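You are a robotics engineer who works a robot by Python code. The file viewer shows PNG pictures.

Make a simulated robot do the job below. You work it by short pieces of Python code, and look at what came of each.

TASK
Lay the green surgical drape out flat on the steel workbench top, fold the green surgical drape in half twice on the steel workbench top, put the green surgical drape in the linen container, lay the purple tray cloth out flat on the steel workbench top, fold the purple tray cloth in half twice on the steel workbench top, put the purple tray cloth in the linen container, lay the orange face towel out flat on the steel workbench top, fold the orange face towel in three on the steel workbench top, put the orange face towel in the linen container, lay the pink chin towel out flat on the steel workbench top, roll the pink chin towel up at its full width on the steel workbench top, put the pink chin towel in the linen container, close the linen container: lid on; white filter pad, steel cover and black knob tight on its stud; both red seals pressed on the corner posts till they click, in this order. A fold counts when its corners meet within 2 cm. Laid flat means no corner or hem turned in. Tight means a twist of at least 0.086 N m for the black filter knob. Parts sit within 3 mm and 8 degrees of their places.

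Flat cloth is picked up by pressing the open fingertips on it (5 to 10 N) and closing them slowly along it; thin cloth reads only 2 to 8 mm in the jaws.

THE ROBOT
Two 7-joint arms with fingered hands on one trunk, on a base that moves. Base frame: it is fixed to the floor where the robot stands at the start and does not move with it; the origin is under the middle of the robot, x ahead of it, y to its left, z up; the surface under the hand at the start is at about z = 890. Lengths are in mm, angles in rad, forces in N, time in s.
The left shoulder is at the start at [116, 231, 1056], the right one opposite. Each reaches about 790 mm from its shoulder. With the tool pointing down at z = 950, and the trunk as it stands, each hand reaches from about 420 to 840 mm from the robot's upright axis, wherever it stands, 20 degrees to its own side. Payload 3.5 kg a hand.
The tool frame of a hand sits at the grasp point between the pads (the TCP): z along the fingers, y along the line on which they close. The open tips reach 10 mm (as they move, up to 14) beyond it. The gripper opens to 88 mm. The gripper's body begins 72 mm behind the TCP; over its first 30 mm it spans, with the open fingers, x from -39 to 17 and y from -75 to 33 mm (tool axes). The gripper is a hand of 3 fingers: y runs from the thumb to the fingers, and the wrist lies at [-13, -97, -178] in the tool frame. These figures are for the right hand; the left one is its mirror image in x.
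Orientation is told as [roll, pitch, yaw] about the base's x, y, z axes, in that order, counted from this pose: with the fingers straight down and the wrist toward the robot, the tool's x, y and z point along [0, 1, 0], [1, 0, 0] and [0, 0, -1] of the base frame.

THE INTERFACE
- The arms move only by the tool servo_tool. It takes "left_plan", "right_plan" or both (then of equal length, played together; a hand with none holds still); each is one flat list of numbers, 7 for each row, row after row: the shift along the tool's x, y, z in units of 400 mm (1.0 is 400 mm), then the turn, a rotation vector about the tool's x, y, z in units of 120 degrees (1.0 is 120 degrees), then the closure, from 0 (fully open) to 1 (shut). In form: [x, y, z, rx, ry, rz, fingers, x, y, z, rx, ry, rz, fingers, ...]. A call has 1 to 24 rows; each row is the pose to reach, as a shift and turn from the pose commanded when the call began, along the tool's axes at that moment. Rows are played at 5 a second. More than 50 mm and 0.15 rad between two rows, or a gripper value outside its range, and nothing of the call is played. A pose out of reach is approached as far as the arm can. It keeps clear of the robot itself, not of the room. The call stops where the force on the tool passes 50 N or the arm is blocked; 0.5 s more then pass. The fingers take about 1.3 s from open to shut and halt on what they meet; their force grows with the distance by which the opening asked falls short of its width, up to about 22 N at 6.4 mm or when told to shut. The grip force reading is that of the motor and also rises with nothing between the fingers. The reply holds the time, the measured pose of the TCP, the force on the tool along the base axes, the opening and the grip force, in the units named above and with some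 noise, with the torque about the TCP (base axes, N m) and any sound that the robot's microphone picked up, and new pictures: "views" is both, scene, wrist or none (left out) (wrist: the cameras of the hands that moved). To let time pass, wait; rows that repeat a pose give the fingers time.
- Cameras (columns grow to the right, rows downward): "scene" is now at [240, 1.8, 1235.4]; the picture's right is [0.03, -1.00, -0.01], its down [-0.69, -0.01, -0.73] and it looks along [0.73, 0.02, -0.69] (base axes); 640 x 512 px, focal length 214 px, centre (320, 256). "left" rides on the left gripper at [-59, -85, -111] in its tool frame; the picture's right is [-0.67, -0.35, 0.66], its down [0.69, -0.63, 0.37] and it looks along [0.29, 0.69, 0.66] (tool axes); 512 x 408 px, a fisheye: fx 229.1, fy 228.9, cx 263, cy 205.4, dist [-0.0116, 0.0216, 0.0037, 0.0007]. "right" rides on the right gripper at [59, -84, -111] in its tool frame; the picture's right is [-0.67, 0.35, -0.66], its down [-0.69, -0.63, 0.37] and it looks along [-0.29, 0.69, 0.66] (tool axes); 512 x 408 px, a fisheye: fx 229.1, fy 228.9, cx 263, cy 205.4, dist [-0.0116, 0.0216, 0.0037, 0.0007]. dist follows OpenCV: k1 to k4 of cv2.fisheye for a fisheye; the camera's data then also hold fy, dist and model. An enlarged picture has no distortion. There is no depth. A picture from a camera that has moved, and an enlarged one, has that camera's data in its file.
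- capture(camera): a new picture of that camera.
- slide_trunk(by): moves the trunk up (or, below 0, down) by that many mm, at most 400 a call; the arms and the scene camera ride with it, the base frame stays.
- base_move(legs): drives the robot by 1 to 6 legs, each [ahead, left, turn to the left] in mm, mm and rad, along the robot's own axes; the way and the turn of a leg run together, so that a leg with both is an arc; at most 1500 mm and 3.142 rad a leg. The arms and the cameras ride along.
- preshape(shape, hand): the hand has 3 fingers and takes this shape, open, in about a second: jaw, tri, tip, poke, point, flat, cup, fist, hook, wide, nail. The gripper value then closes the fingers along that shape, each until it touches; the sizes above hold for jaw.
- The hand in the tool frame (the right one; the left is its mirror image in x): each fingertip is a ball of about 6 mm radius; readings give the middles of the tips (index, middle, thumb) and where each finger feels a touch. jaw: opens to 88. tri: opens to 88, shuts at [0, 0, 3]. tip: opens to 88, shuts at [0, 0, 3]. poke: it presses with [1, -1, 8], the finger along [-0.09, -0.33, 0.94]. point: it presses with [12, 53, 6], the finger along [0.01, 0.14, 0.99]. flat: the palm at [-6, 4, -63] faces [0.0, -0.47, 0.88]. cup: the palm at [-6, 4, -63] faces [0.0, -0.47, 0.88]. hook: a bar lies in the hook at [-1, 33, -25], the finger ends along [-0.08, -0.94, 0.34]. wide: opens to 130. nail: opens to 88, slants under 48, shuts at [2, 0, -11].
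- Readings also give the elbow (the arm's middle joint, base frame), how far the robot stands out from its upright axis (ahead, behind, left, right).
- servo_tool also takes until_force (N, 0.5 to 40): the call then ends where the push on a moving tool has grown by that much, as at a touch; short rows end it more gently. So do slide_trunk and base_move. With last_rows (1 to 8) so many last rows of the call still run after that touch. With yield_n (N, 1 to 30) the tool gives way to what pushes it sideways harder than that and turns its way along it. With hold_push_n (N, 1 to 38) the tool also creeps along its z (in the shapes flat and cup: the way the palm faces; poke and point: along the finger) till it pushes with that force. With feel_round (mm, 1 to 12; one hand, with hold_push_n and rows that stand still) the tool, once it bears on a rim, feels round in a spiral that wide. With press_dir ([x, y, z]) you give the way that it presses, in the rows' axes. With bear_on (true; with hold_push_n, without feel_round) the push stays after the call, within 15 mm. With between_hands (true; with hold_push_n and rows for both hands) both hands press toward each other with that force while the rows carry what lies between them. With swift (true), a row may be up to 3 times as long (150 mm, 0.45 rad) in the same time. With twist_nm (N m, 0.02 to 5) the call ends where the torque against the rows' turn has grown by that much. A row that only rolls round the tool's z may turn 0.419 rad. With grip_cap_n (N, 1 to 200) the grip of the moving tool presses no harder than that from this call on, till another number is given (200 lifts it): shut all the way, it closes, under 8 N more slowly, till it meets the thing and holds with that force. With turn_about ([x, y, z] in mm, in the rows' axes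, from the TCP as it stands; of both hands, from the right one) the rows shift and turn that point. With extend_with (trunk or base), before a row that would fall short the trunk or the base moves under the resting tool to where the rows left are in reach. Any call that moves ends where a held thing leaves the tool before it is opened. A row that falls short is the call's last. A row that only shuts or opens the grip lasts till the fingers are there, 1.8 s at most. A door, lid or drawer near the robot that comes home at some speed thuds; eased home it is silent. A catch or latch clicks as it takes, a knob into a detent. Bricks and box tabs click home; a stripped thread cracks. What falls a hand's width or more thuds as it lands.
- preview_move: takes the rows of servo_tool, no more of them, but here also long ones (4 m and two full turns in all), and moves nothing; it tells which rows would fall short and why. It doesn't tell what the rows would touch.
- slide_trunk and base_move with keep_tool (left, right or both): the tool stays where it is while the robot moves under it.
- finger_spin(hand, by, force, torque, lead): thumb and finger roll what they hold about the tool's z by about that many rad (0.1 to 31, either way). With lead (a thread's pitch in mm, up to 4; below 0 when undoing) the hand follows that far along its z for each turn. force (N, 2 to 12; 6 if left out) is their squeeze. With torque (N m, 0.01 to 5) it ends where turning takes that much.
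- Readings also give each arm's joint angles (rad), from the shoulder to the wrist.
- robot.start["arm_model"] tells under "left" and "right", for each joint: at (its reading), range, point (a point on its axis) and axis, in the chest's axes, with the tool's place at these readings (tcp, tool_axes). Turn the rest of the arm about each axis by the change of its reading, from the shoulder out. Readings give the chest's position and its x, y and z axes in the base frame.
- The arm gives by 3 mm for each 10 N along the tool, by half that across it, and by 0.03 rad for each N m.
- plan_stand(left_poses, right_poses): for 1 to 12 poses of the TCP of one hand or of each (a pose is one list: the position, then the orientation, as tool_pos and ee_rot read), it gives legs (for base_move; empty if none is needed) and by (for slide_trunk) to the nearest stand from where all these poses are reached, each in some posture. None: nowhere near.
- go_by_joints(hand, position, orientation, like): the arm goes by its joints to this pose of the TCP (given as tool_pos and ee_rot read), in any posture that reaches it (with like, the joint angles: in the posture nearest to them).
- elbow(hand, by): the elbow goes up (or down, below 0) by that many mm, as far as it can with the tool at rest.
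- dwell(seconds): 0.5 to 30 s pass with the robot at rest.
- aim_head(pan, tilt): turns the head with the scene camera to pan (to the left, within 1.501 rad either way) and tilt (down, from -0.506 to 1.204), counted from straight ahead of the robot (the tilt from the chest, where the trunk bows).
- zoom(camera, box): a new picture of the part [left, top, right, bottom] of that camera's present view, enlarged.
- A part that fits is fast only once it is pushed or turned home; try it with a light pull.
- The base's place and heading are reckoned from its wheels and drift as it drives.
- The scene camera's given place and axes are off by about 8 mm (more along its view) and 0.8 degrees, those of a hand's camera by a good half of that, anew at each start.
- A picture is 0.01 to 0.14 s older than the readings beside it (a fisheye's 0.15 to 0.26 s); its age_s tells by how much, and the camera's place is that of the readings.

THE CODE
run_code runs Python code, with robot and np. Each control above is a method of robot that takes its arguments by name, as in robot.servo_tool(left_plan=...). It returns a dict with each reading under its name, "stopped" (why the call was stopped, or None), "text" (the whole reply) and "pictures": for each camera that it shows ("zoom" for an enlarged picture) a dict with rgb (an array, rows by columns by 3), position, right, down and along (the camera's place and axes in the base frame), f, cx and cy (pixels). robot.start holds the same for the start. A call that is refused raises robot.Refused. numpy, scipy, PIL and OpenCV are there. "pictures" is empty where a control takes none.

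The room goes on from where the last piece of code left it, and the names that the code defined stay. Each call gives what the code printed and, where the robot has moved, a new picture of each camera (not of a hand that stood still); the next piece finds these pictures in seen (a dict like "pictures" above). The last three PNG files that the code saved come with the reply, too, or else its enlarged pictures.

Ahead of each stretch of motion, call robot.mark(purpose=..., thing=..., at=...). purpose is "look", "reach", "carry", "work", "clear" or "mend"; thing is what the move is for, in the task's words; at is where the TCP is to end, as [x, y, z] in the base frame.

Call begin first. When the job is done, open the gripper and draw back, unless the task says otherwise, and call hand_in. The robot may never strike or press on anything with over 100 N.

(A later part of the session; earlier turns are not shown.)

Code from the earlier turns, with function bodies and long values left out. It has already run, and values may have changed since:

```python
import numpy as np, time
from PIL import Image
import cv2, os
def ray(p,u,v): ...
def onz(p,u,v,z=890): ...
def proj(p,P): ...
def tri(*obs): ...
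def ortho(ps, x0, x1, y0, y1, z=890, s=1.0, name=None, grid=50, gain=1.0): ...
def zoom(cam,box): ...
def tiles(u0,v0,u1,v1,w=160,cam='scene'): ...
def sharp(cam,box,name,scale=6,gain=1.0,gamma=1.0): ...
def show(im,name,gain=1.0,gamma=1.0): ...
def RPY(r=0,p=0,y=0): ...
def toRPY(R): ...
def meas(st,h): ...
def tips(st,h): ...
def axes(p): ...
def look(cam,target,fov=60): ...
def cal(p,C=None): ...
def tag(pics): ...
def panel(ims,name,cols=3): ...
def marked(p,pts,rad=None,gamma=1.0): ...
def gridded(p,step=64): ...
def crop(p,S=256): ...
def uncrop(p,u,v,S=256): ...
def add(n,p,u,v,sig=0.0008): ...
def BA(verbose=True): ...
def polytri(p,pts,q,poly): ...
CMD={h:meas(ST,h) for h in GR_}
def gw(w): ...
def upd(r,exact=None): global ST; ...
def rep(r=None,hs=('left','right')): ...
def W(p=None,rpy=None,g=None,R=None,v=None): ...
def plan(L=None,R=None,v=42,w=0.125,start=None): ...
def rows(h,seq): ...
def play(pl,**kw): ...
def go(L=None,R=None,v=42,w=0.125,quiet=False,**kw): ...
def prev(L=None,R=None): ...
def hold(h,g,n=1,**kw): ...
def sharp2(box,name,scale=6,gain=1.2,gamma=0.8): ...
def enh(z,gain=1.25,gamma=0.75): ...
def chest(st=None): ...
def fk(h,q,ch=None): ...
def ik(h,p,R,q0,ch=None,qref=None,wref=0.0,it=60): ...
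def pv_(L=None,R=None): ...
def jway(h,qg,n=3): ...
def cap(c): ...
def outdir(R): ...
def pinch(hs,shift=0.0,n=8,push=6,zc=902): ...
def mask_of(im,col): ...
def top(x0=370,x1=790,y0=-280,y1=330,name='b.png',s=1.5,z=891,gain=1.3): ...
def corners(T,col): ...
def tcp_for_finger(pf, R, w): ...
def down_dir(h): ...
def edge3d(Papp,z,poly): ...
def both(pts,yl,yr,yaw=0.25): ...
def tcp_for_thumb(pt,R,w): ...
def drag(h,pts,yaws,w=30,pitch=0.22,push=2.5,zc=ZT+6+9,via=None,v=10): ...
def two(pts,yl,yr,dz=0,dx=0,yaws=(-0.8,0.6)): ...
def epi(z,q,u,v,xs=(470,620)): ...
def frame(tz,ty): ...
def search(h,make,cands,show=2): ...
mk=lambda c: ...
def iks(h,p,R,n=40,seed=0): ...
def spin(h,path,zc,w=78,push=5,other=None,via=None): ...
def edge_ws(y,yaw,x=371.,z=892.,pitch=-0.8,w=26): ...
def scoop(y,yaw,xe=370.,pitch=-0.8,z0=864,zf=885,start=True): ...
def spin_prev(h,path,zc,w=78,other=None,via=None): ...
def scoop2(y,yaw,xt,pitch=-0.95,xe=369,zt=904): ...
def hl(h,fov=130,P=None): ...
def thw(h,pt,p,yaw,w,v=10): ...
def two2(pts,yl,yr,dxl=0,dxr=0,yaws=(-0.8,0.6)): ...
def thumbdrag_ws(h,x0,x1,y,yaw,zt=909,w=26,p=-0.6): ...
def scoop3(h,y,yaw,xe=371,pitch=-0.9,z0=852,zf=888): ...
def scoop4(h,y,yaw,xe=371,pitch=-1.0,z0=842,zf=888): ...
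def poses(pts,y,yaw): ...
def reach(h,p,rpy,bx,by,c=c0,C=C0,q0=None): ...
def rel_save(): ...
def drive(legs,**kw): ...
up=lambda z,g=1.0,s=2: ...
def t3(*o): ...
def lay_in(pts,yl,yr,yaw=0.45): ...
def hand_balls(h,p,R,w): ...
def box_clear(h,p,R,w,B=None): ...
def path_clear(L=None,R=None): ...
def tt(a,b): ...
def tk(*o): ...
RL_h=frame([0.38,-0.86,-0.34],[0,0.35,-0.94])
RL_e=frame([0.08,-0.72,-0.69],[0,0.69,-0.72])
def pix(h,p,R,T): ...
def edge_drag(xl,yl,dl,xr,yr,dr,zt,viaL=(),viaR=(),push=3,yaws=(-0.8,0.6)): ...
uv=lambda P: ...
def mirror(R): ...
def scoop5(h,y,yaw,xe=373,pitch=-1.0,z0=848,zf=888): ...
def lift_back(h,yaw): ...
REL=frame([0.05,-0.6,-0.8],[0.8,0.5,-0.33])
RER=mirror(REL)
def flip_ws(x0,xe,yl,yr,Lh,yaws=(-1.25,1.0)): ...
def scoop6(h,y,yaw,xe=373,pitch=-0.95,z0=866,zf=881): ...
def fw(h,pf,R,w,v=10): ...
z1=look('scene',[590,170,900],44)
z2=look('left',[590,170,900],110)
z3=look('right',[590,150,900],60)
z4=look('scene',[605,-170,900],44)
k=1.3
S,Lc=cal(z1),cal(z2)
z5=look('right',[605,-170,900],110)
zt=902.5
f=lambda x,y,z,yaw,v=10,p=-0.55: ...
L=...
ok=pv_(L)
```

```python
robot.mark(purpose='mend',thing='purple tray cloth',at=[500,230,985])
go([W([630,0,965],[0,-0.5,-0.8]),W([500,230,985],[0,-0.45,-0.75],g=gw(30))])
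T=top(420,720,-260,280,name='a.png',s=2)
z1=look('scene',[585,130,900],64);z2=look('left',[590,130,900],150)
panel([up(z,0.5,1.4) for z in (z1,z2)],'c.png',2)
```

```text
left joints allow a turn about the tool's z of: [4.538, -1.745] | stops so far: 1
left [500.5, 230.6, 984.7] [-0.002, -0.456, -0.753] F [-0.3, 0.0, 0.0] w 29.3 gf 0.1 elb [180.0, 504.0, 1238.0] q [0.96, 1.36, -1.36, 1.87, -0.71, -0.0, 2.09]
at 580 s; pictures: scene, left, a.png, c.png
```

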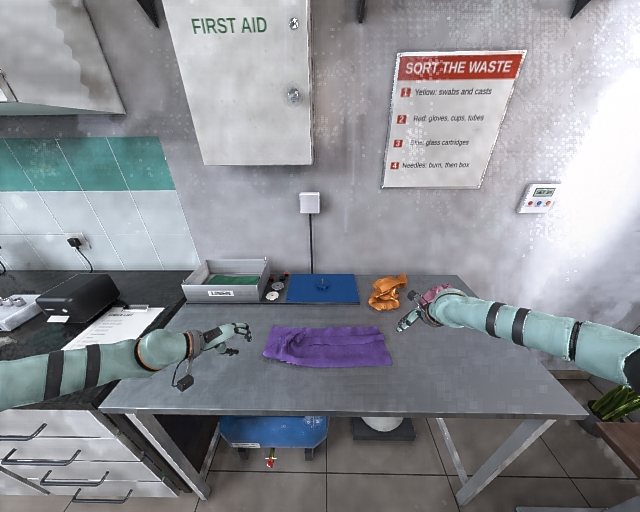

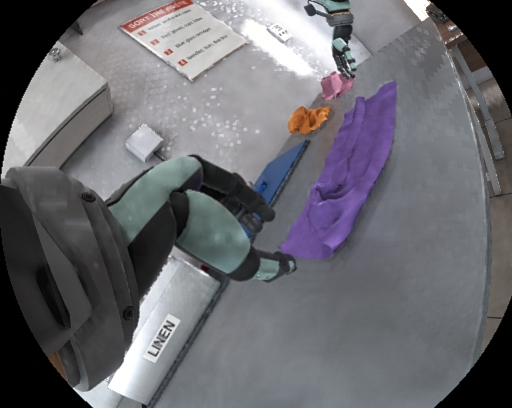

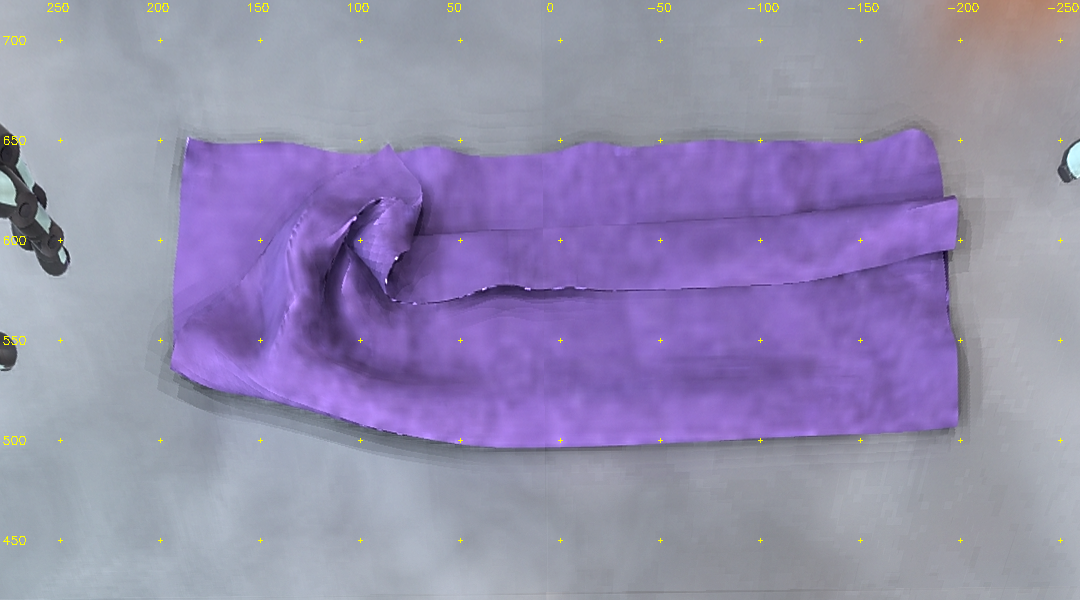

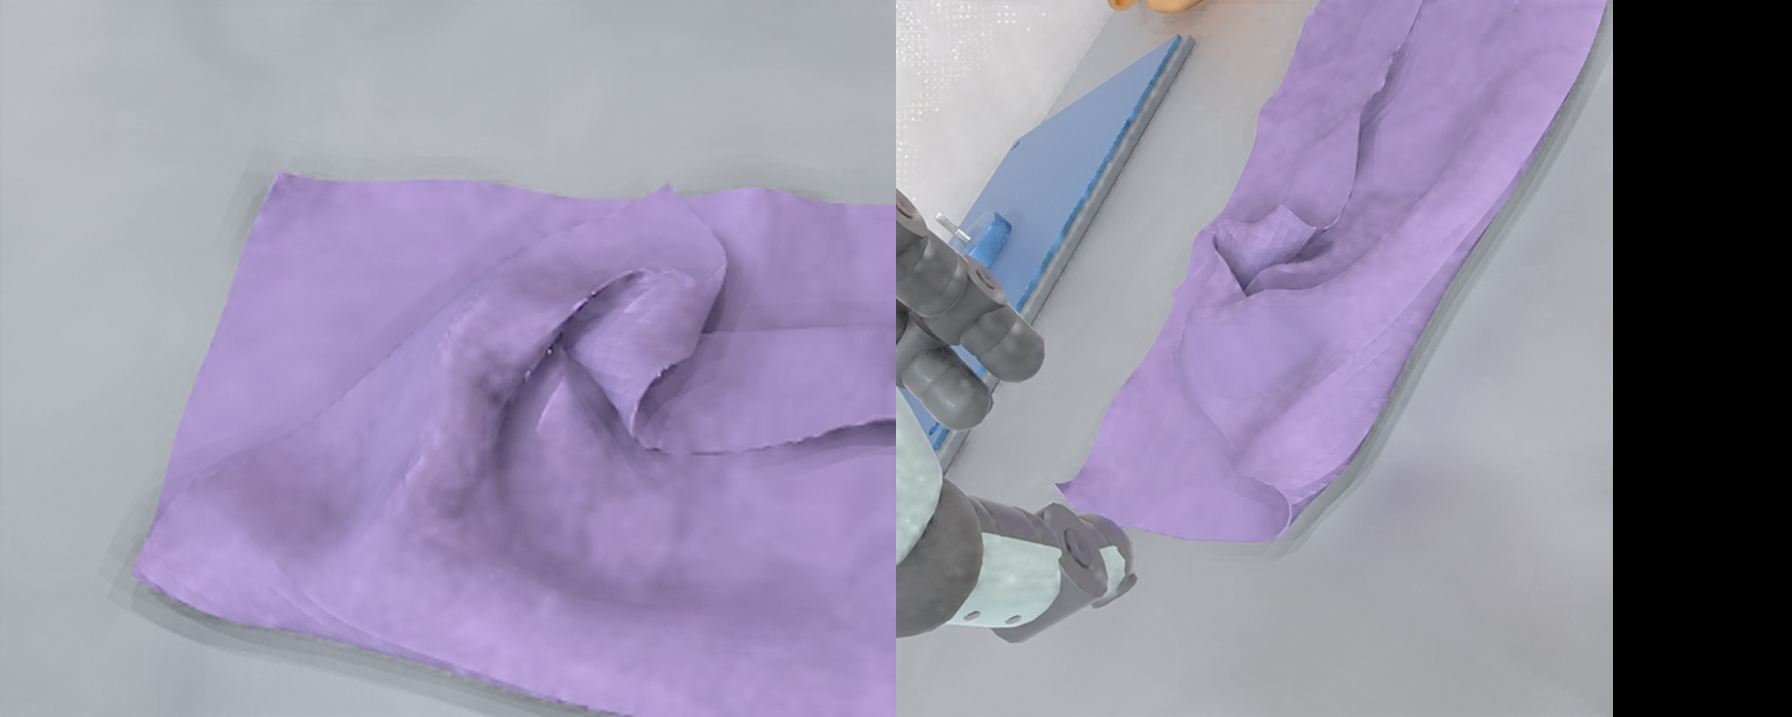

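```python
print(toRPY(RL_h),toRPY(RL_e),toRPY(REL),toRPY(RER))
```

```text
[-0.4  1.2  1.6] [-0.1  0.8  1.6] [-0.6  0.3  0.6] [ 0.6  0.3 -0.6]
at 580 s; pictures: none, as the robot has not moved
```

```python
s=cap('scene');l=cap('left');r_=cap('right')
Image.fromarray(s['rgb']).resize((1280,1024),Image.LANCZOS).save('a.png')
panel([cv2.resize(l['rgb'],None,fx=1.9,fy=1.9,interpolation=cv2.INTER_CUBIC),cv2.resize(r_['rgb'],None,fx=1.9,fy=1.9,interpolation=cv2.INTER_CUBIC)],'b.png',2)
print(CMD)
```

```text
{'left': (array([500., 230., 985.]), array([[ 0.7,  0.7,  0.3],
       [ 0.7, -0.6, -0.3],
       [ 0. ,  0.4, -0.9]])), 'right': (array([ 594.4, -239.8,  955.9]), array([[ 0.6,  0.8,  0. ],
       [ 0.6, -0.5,  0.6],
       [ 0.5, -0.3, -0.8]]))}
at 580 s; pictures: a.png, b.png
```

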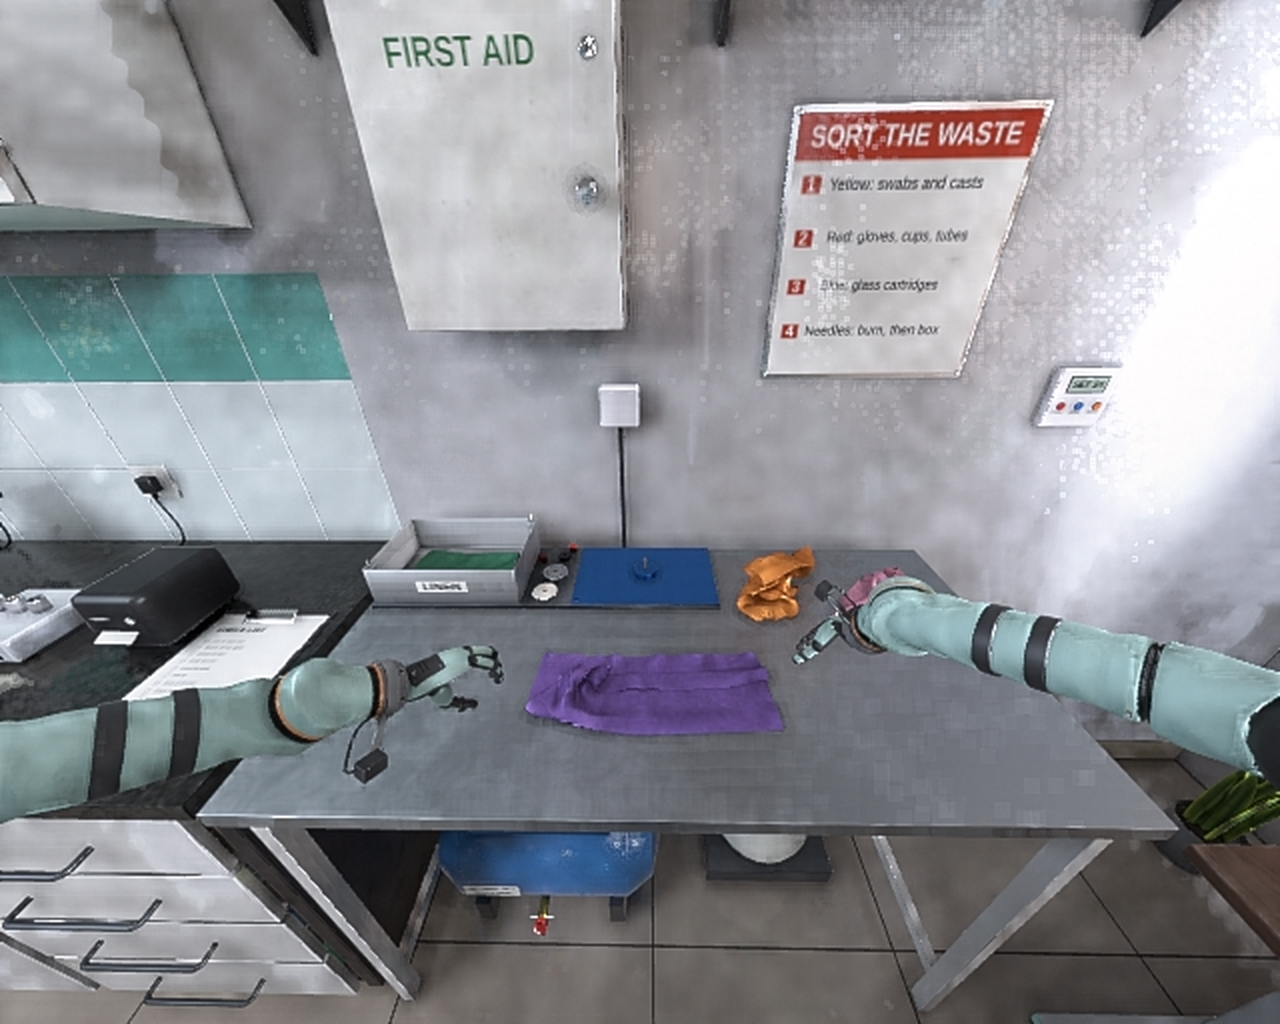

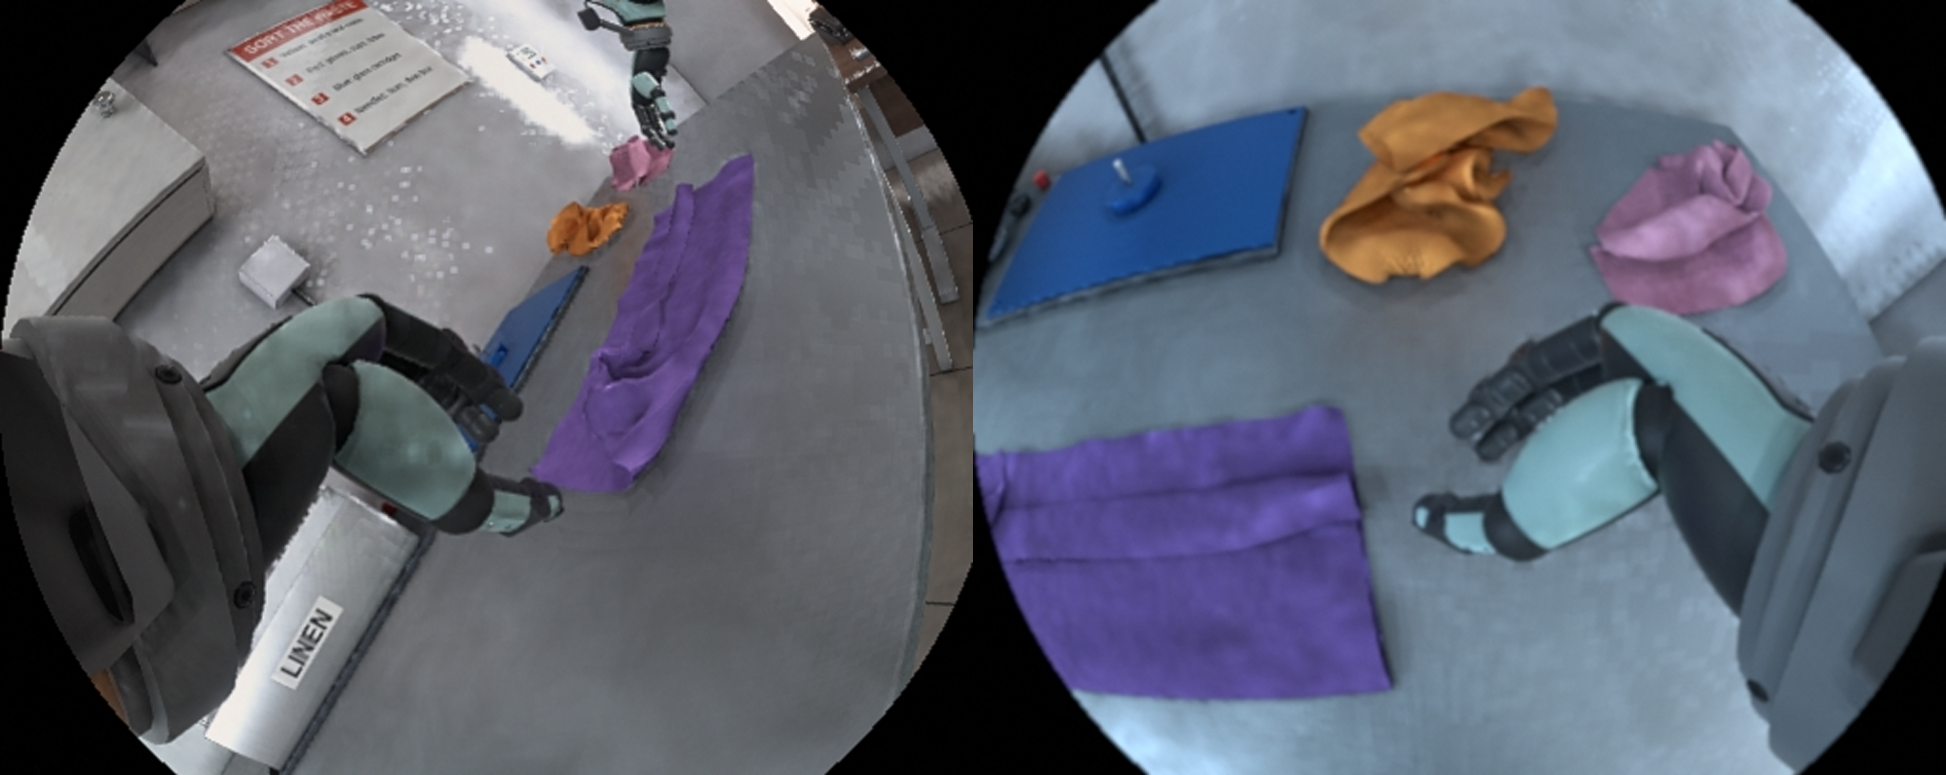

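```python
T=top(460,690,-240,240,'a.png',s=3.5,z=893,gain=1.5)
zl=look('left',np.array([600,130,900.]),110)
zr=look('right',np.array([600,-100,900.]),200)
zs=look('scene',np.array([590,120,900.]),70)
panel([up(zl,0.7,1.9),up(zs,0.7,1.5)],'b.png',2)
print(zl['rgb'].shape,zs['rgb'].shape)
```

```text
(512, 512, 3) (512, 640, 3)
at 580 s; pictures: a.png, b.png
```

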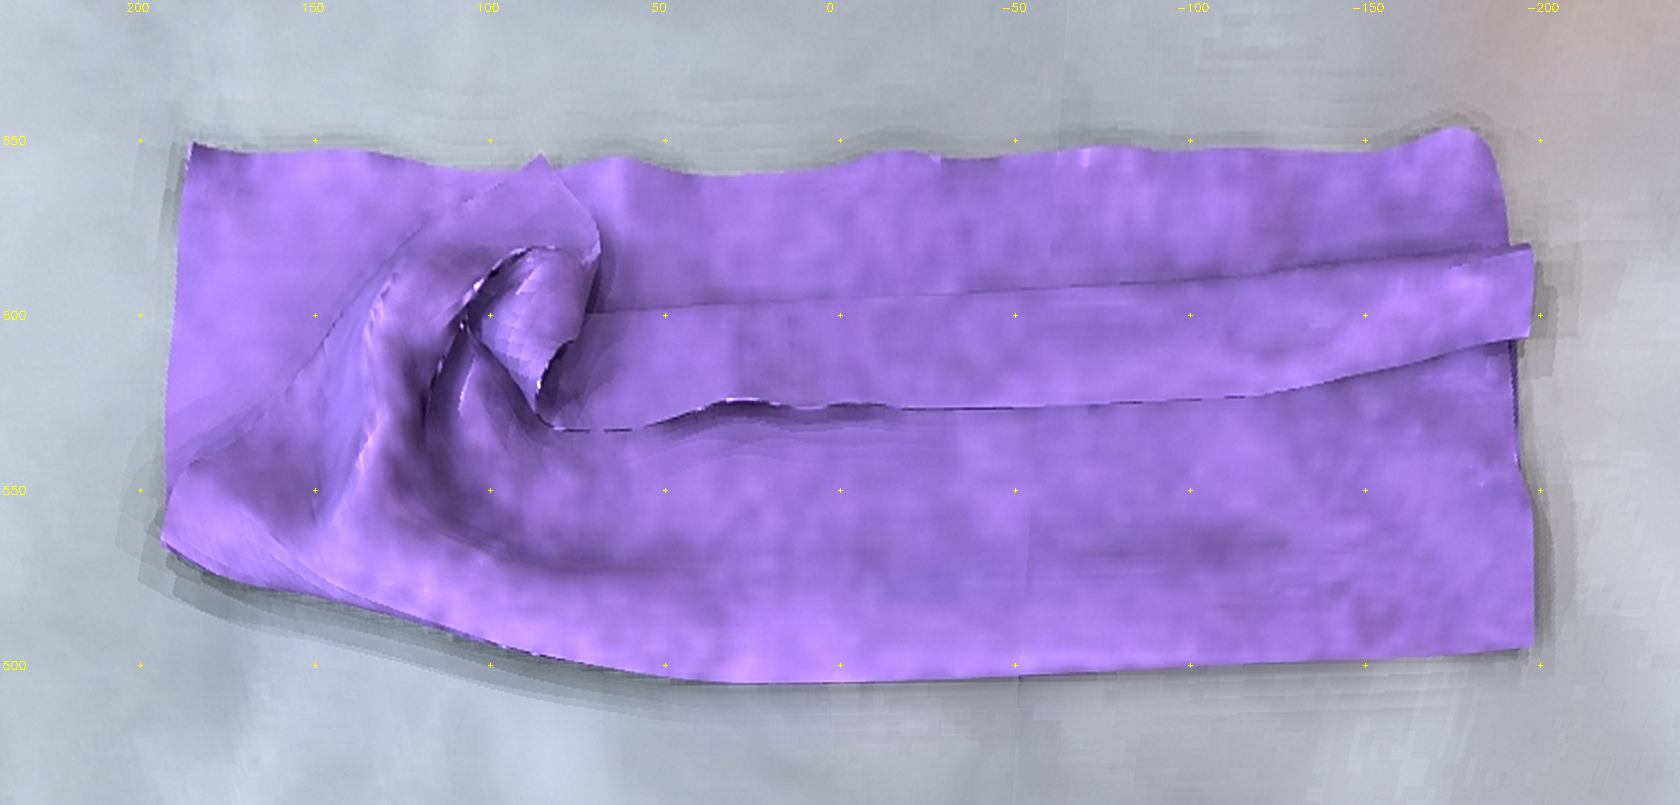

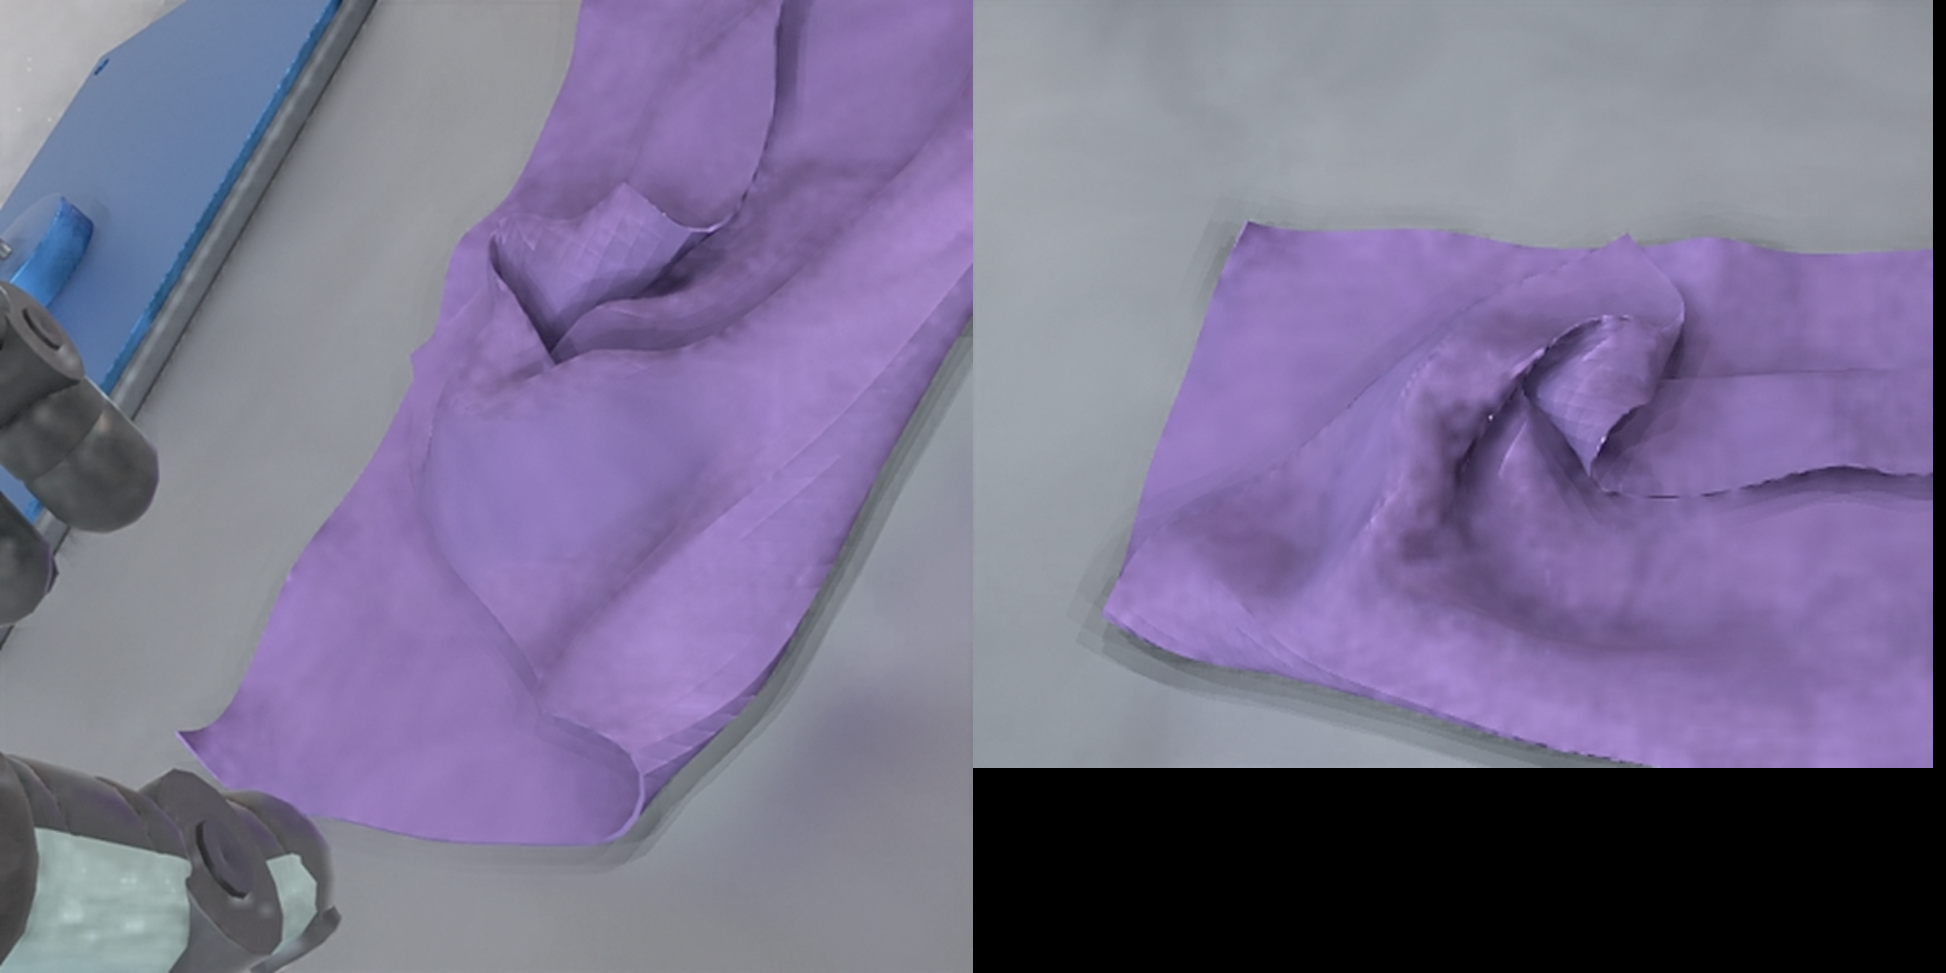

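```python
path=[(560,-10,-0.95),(552,-10,-0.2),(545,-8,0.6),(520,-2,1.4),(470,6,2.15)]
ws=[W([x,y,903],[0,-0.012,a]) for x,y,a in path]
via=[W([575,-120,965],[0.2,0.1,-0.8],g=gw(60))]
ap=via+[W(ws[0]['p']+[0,0,24],R=ws[0]['R'],g=gw(78)),W(ws[0]['p'],v=14)]
Lw=[W([430,250,985],[0,-0.7,-0.95],g=gw(36)),W([350,240,950],[0,-0.85,-1.05],g=gw(44)),W()]
print(pv_(Lw,ap))
print(pv_(None,ap+ws[1:]+[W([442,10,903],[0,-0.012,2.3])]))
print(pv_(Lw+scoop6('left',178,-1.05),None))
print(robot.start['arm_model']['left'])
```

```text
(True, 11, 'every row is in reach')
(True, 39, 'every row is in reach')
(True, 15, 'every row is in reach')
{'at': [2.15391, 0.99711, -1.02503, 1.61443, 2.17765, -2.17241, 1.83102], 'range': [[-1.15192, 2.96706], [-0.40143, 2.56563], [-2.56563, 2.56563], [0.03491, 2.51327], [-2.86234, 2.86234], [-2.86234, 2.86234], [-3.00197, 3.00197]], 'point': [[35.5, 173.7, 0.2], [52.0, 232.0, 29.7], [109.6, 276.1, 83.5], [248.9, 354.8, 223.8], [280.5, 288.9, 285.8], [308.1, 121.0, 379.9], [352.3, 121.0, 347.1]], 'axis': [[0.001, -0.9555, -0.2949], [-0.554, -0.2461, 0.7953], [-0.6376, -0.4888, -0.5954], [0.7514, -0.2241, -0.6207], [-0.142, 0.8636, -0.4838], [-0.9005, 0.2214, -0.3744], [-0.8032, -0.0001, 0.5957]], 'slides': [False, False, False, False, False, False, False], 'tcp': [451.4, 108.3, 236.7], 'tool_axes': [[-0.001, 1.0, -0.0012], [0.9592, 0.0013, 0.2829], [0.2829, -0.0009, -0.9591]]}
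at 580 s; pictures: scene
```

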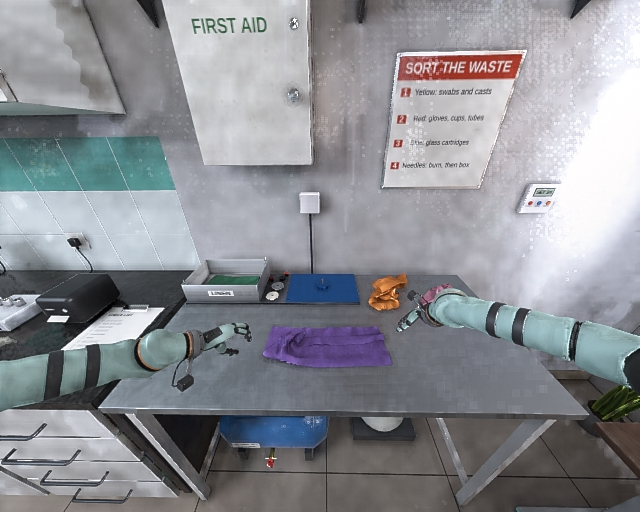

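```python
robot.mark(purpose='mend',thing='purple tray cloth',at=[470,6,903])
r=spin('right',path,903,78,5,other=Lw,via=via)
rep(None,['left'])
T=top(330,690,-260,260,'a.png',s=3,z=893,gain=1.5)
```

```text
right joints allow a turn about the tool's z of: [0.873, -0.349] | stops so far: 1
right [472.5, 7.3, 899.5] [0.008, -0.015, 2.149] F [0.5, 1.0, 4.4] w 76.5 gf 0.1 elb [325.0, -248.0, 1157.0] q [1.22, 0.34, -1.27, 0.91, 2.41, -1.47, -1.12] 
left [348.7, 237.9, 948.9] [-0.003, -0.856, -1.046] F [0.9, 0.4, 0.3] w 42.6 gf 0.0 elb [-5.0, 489.0, 1080.0] q [-0.18, 0.99, -0.26, 1.87, -0.74, 0.82, 1.05]
at 594 s; pictures: scene, right, left, a.png
```

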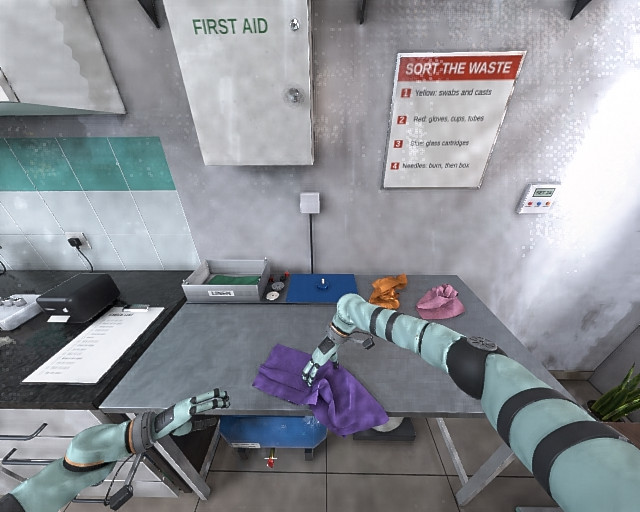

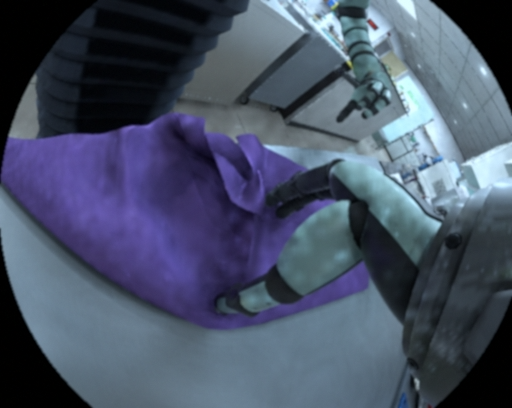

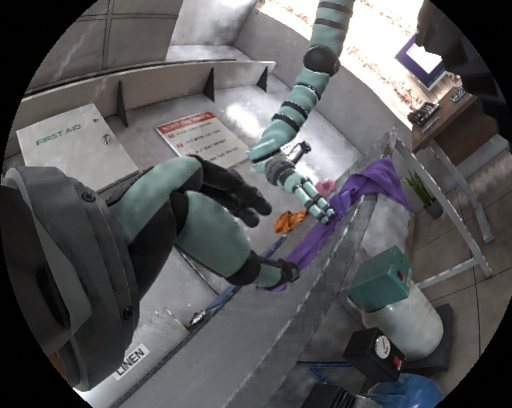

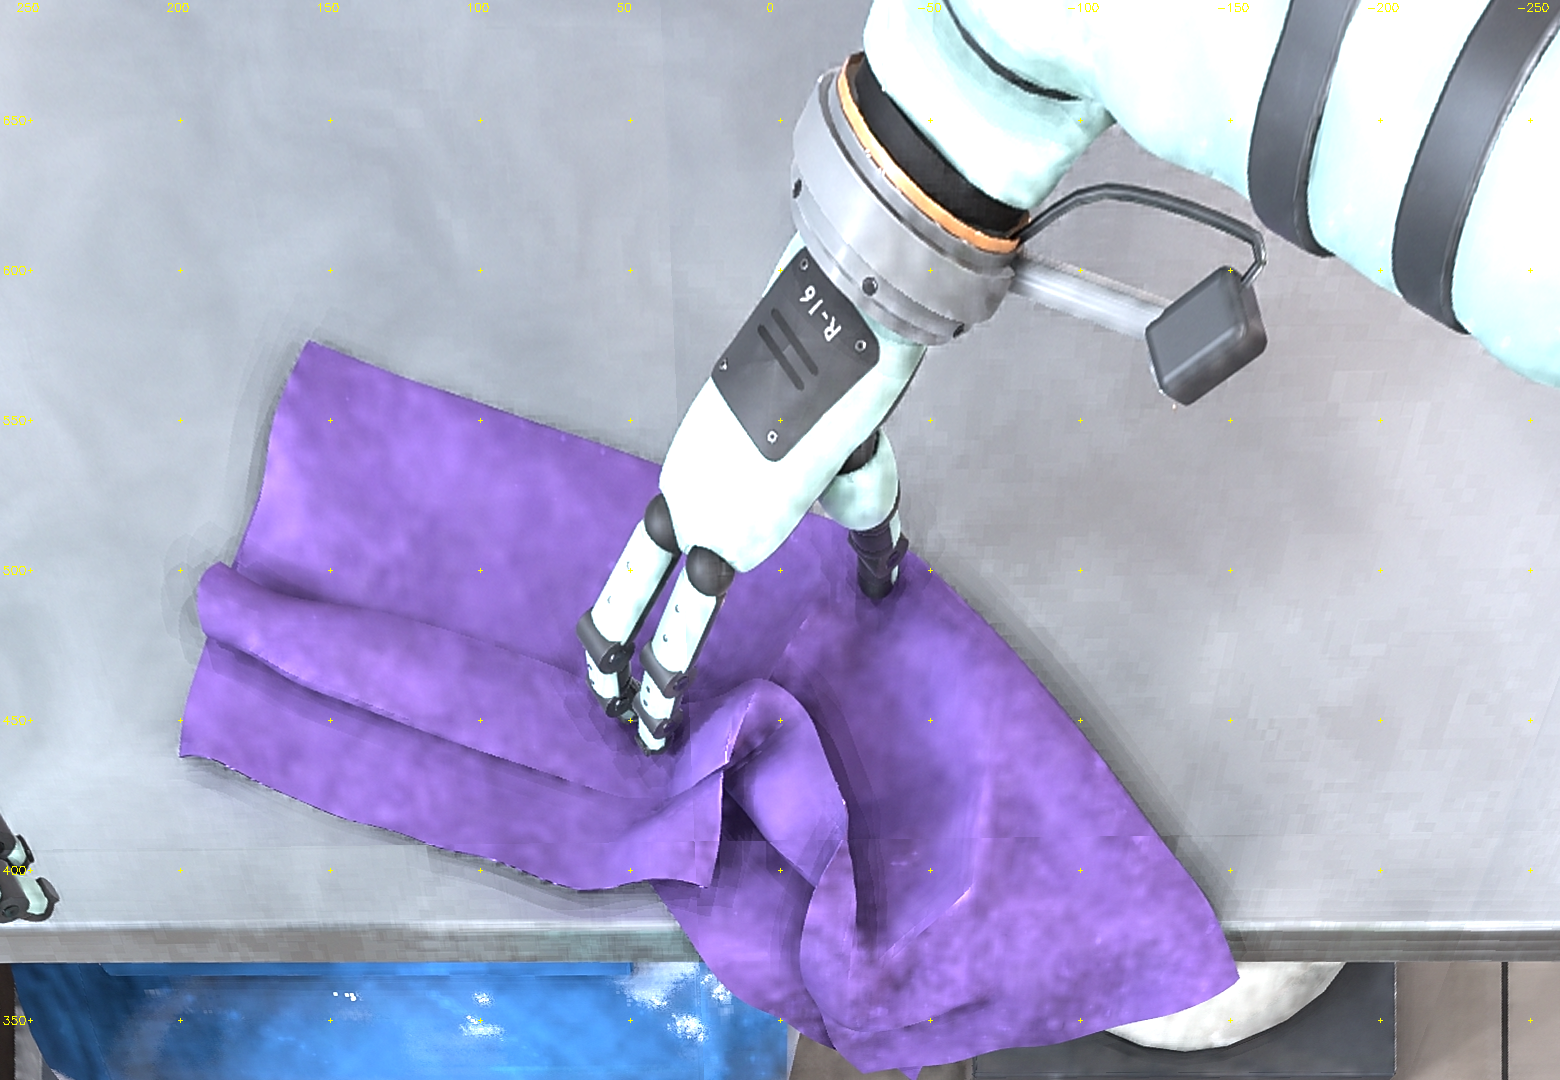

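```python
zs=look('scene',np.array([370,-50,880.]),100)
zl=look('left',np.array([370,-40,870.]),110)
panel([up(zs,0.7,1.5),up(zl,0.6,1.9)],'a.png',2)
zr=look('right',np.array([390,-20,890.]),200)
Image.fromarray(up(zr,0.6,2)).save('b.png')
```

```text
at 594 s; pictures: a.png, b.png
```

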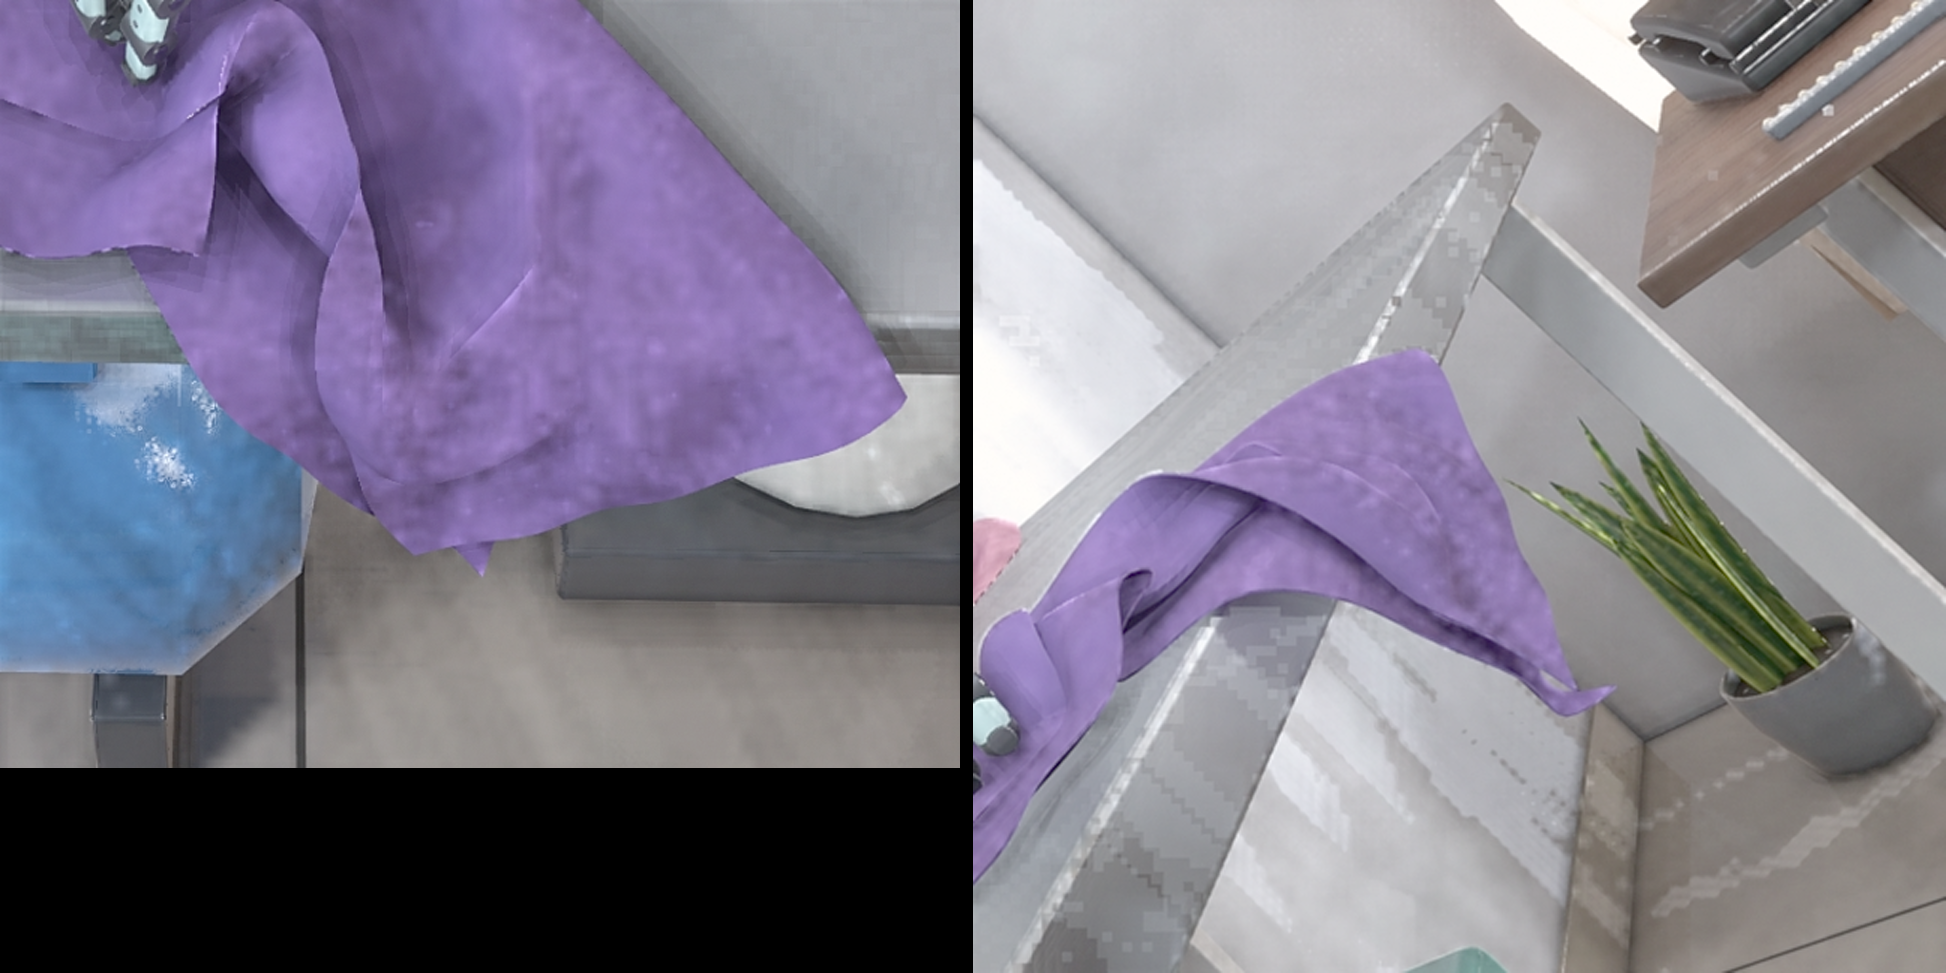

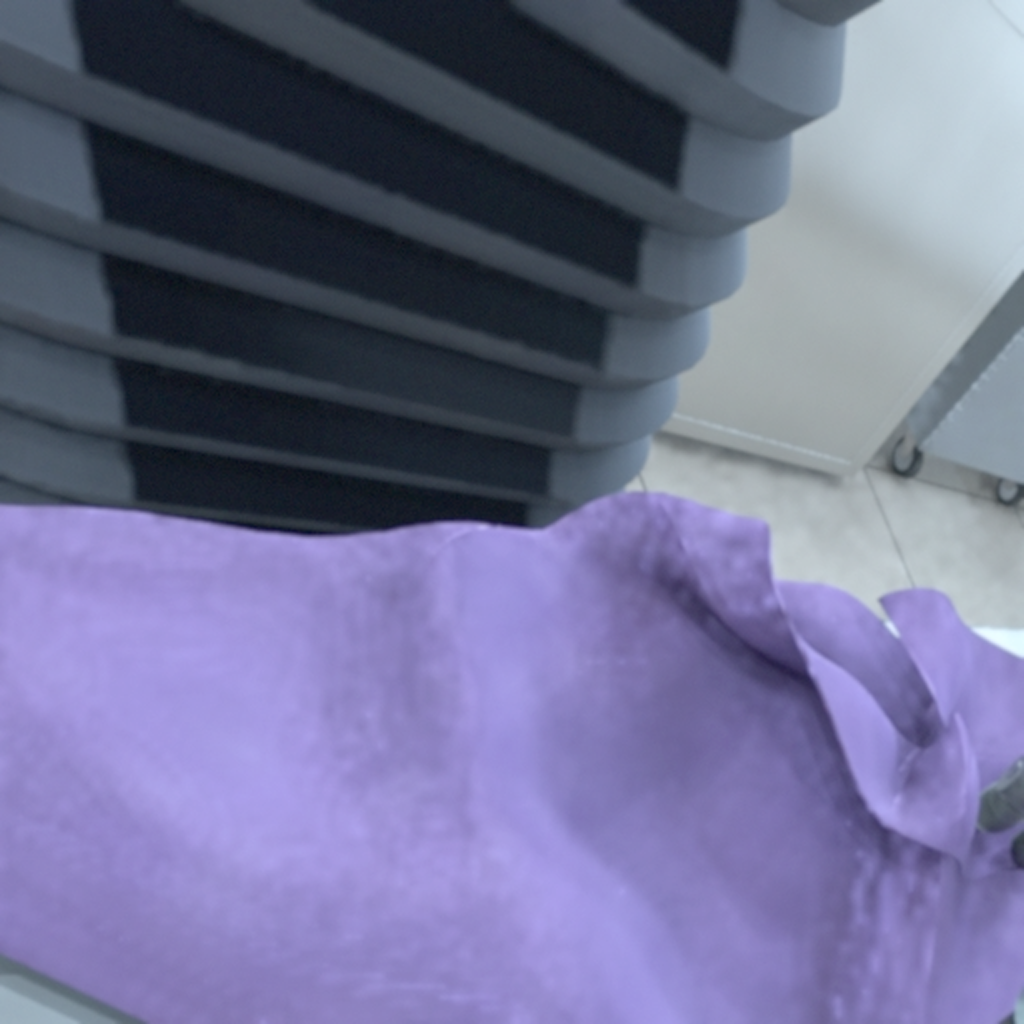

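```python
L1=[W([440,215,965],[0,-0.72,-0.92],g=gw(30)),thw('left',[546,142,922],-0.6,-0.8,26,24),thw('left',[547,142,899],-0.6,-0.8,26,10)]
print(pv_(L1,None))
R1=[W([474,5,930],g=gw(76),v=16),W([455,-50,960],[0,-0.25,1.5],g=gw(45)),thw('right',[412,-98,926],-0.6,0.7,26,28),thw('right',[412,-98,898],-0.6,0.7,26,10)]
print(pv_(None,R1))
Ld=[thw('left',[490,168,898],-0.6,-0.8,26,14),thw('left',[425,182,898],-0.6,-0.8,26,14)]
Rd=[thw('right',[432,-122,898],-0.6,0.7,26,14),thw('right',[425,-118,898],-0.6,0.7,26,14)]
Lf=[thw('left',[540,182,898],-0.6,-0.8,26,14),thw('left',[730,110,898],-0.6,-0.8,26,14),thw('left',[729,-40,898],-0.6,-0.8,26,14)]
Rf=[thw('right',[530,-118,898],-0.6,0.7,26,14),thw('right',[518,-102,898],-0.6,0.7,26,14),thw('right',[429,-40,898],-0.6,0.7,26,14)]
print(pv_(L1+[W()]+Ld+Lf,R1+Rd+Rf))
```

```text
(True, 12, 'every row is in reach')
(True, 19, 'every row is in reach')
(False, 66, 'left hand would fall short: row 18, 19, 20, 21, 22, 23, 24 (row 18: the arm is stretched; short by 8.0 mm and 0.0 rad; the last pose is in reach with the trunk moved by -200.0 mm; with extend_with the robot looks for a place from ')
at 594 s; pictures: scene
```

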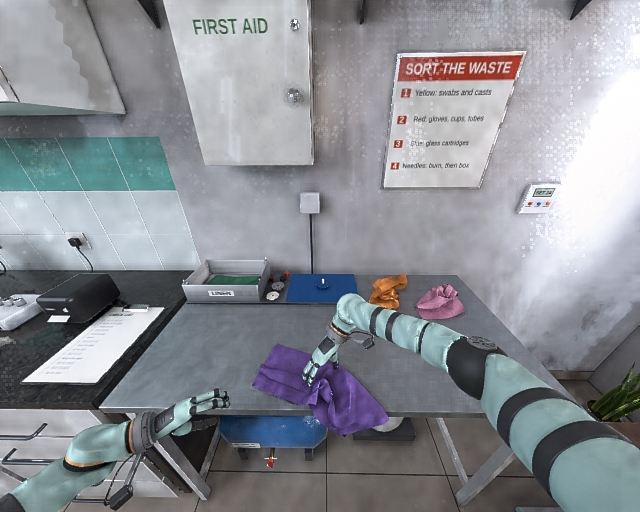

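```python
robot.mark(purpose='mend',thing='purple tray cloth',at=[440,170,906])
r=go(L1,None)
r=go(None,R1)
s=sharp2([230,320,410,460],'a.png',6)
```

```text
left joints allow a turn about the tool's z of: [4.538, -2.793] | stops so far: 1
left [556.7, 132.0, 912.2] [0.0, -0.603, -0.803] F [0.9, -0.9, -0.3] w 27.2 gf 0.0 elb [217.0, 425.0, 1102.0] q [0.71, 0.84, -1.02, 1.47, -0.87, 0.11, 1.85] 
right joints allow a turn about the tool's z of: [0.873, -4.712] | stops so far: 1
right [422.0, -88.5, 911.7] [0.0, -0.601, 0.701] F [-0.3, 0.0, 1.7] w 23.7 gf 0.1 elb [83.0, -410.0, 1010.0] q [0.15, 0.68, -0.65, 2.01, 0.44, -0.46, 0.4]
at 602 s; pictures: scene, right, left, a.png
```

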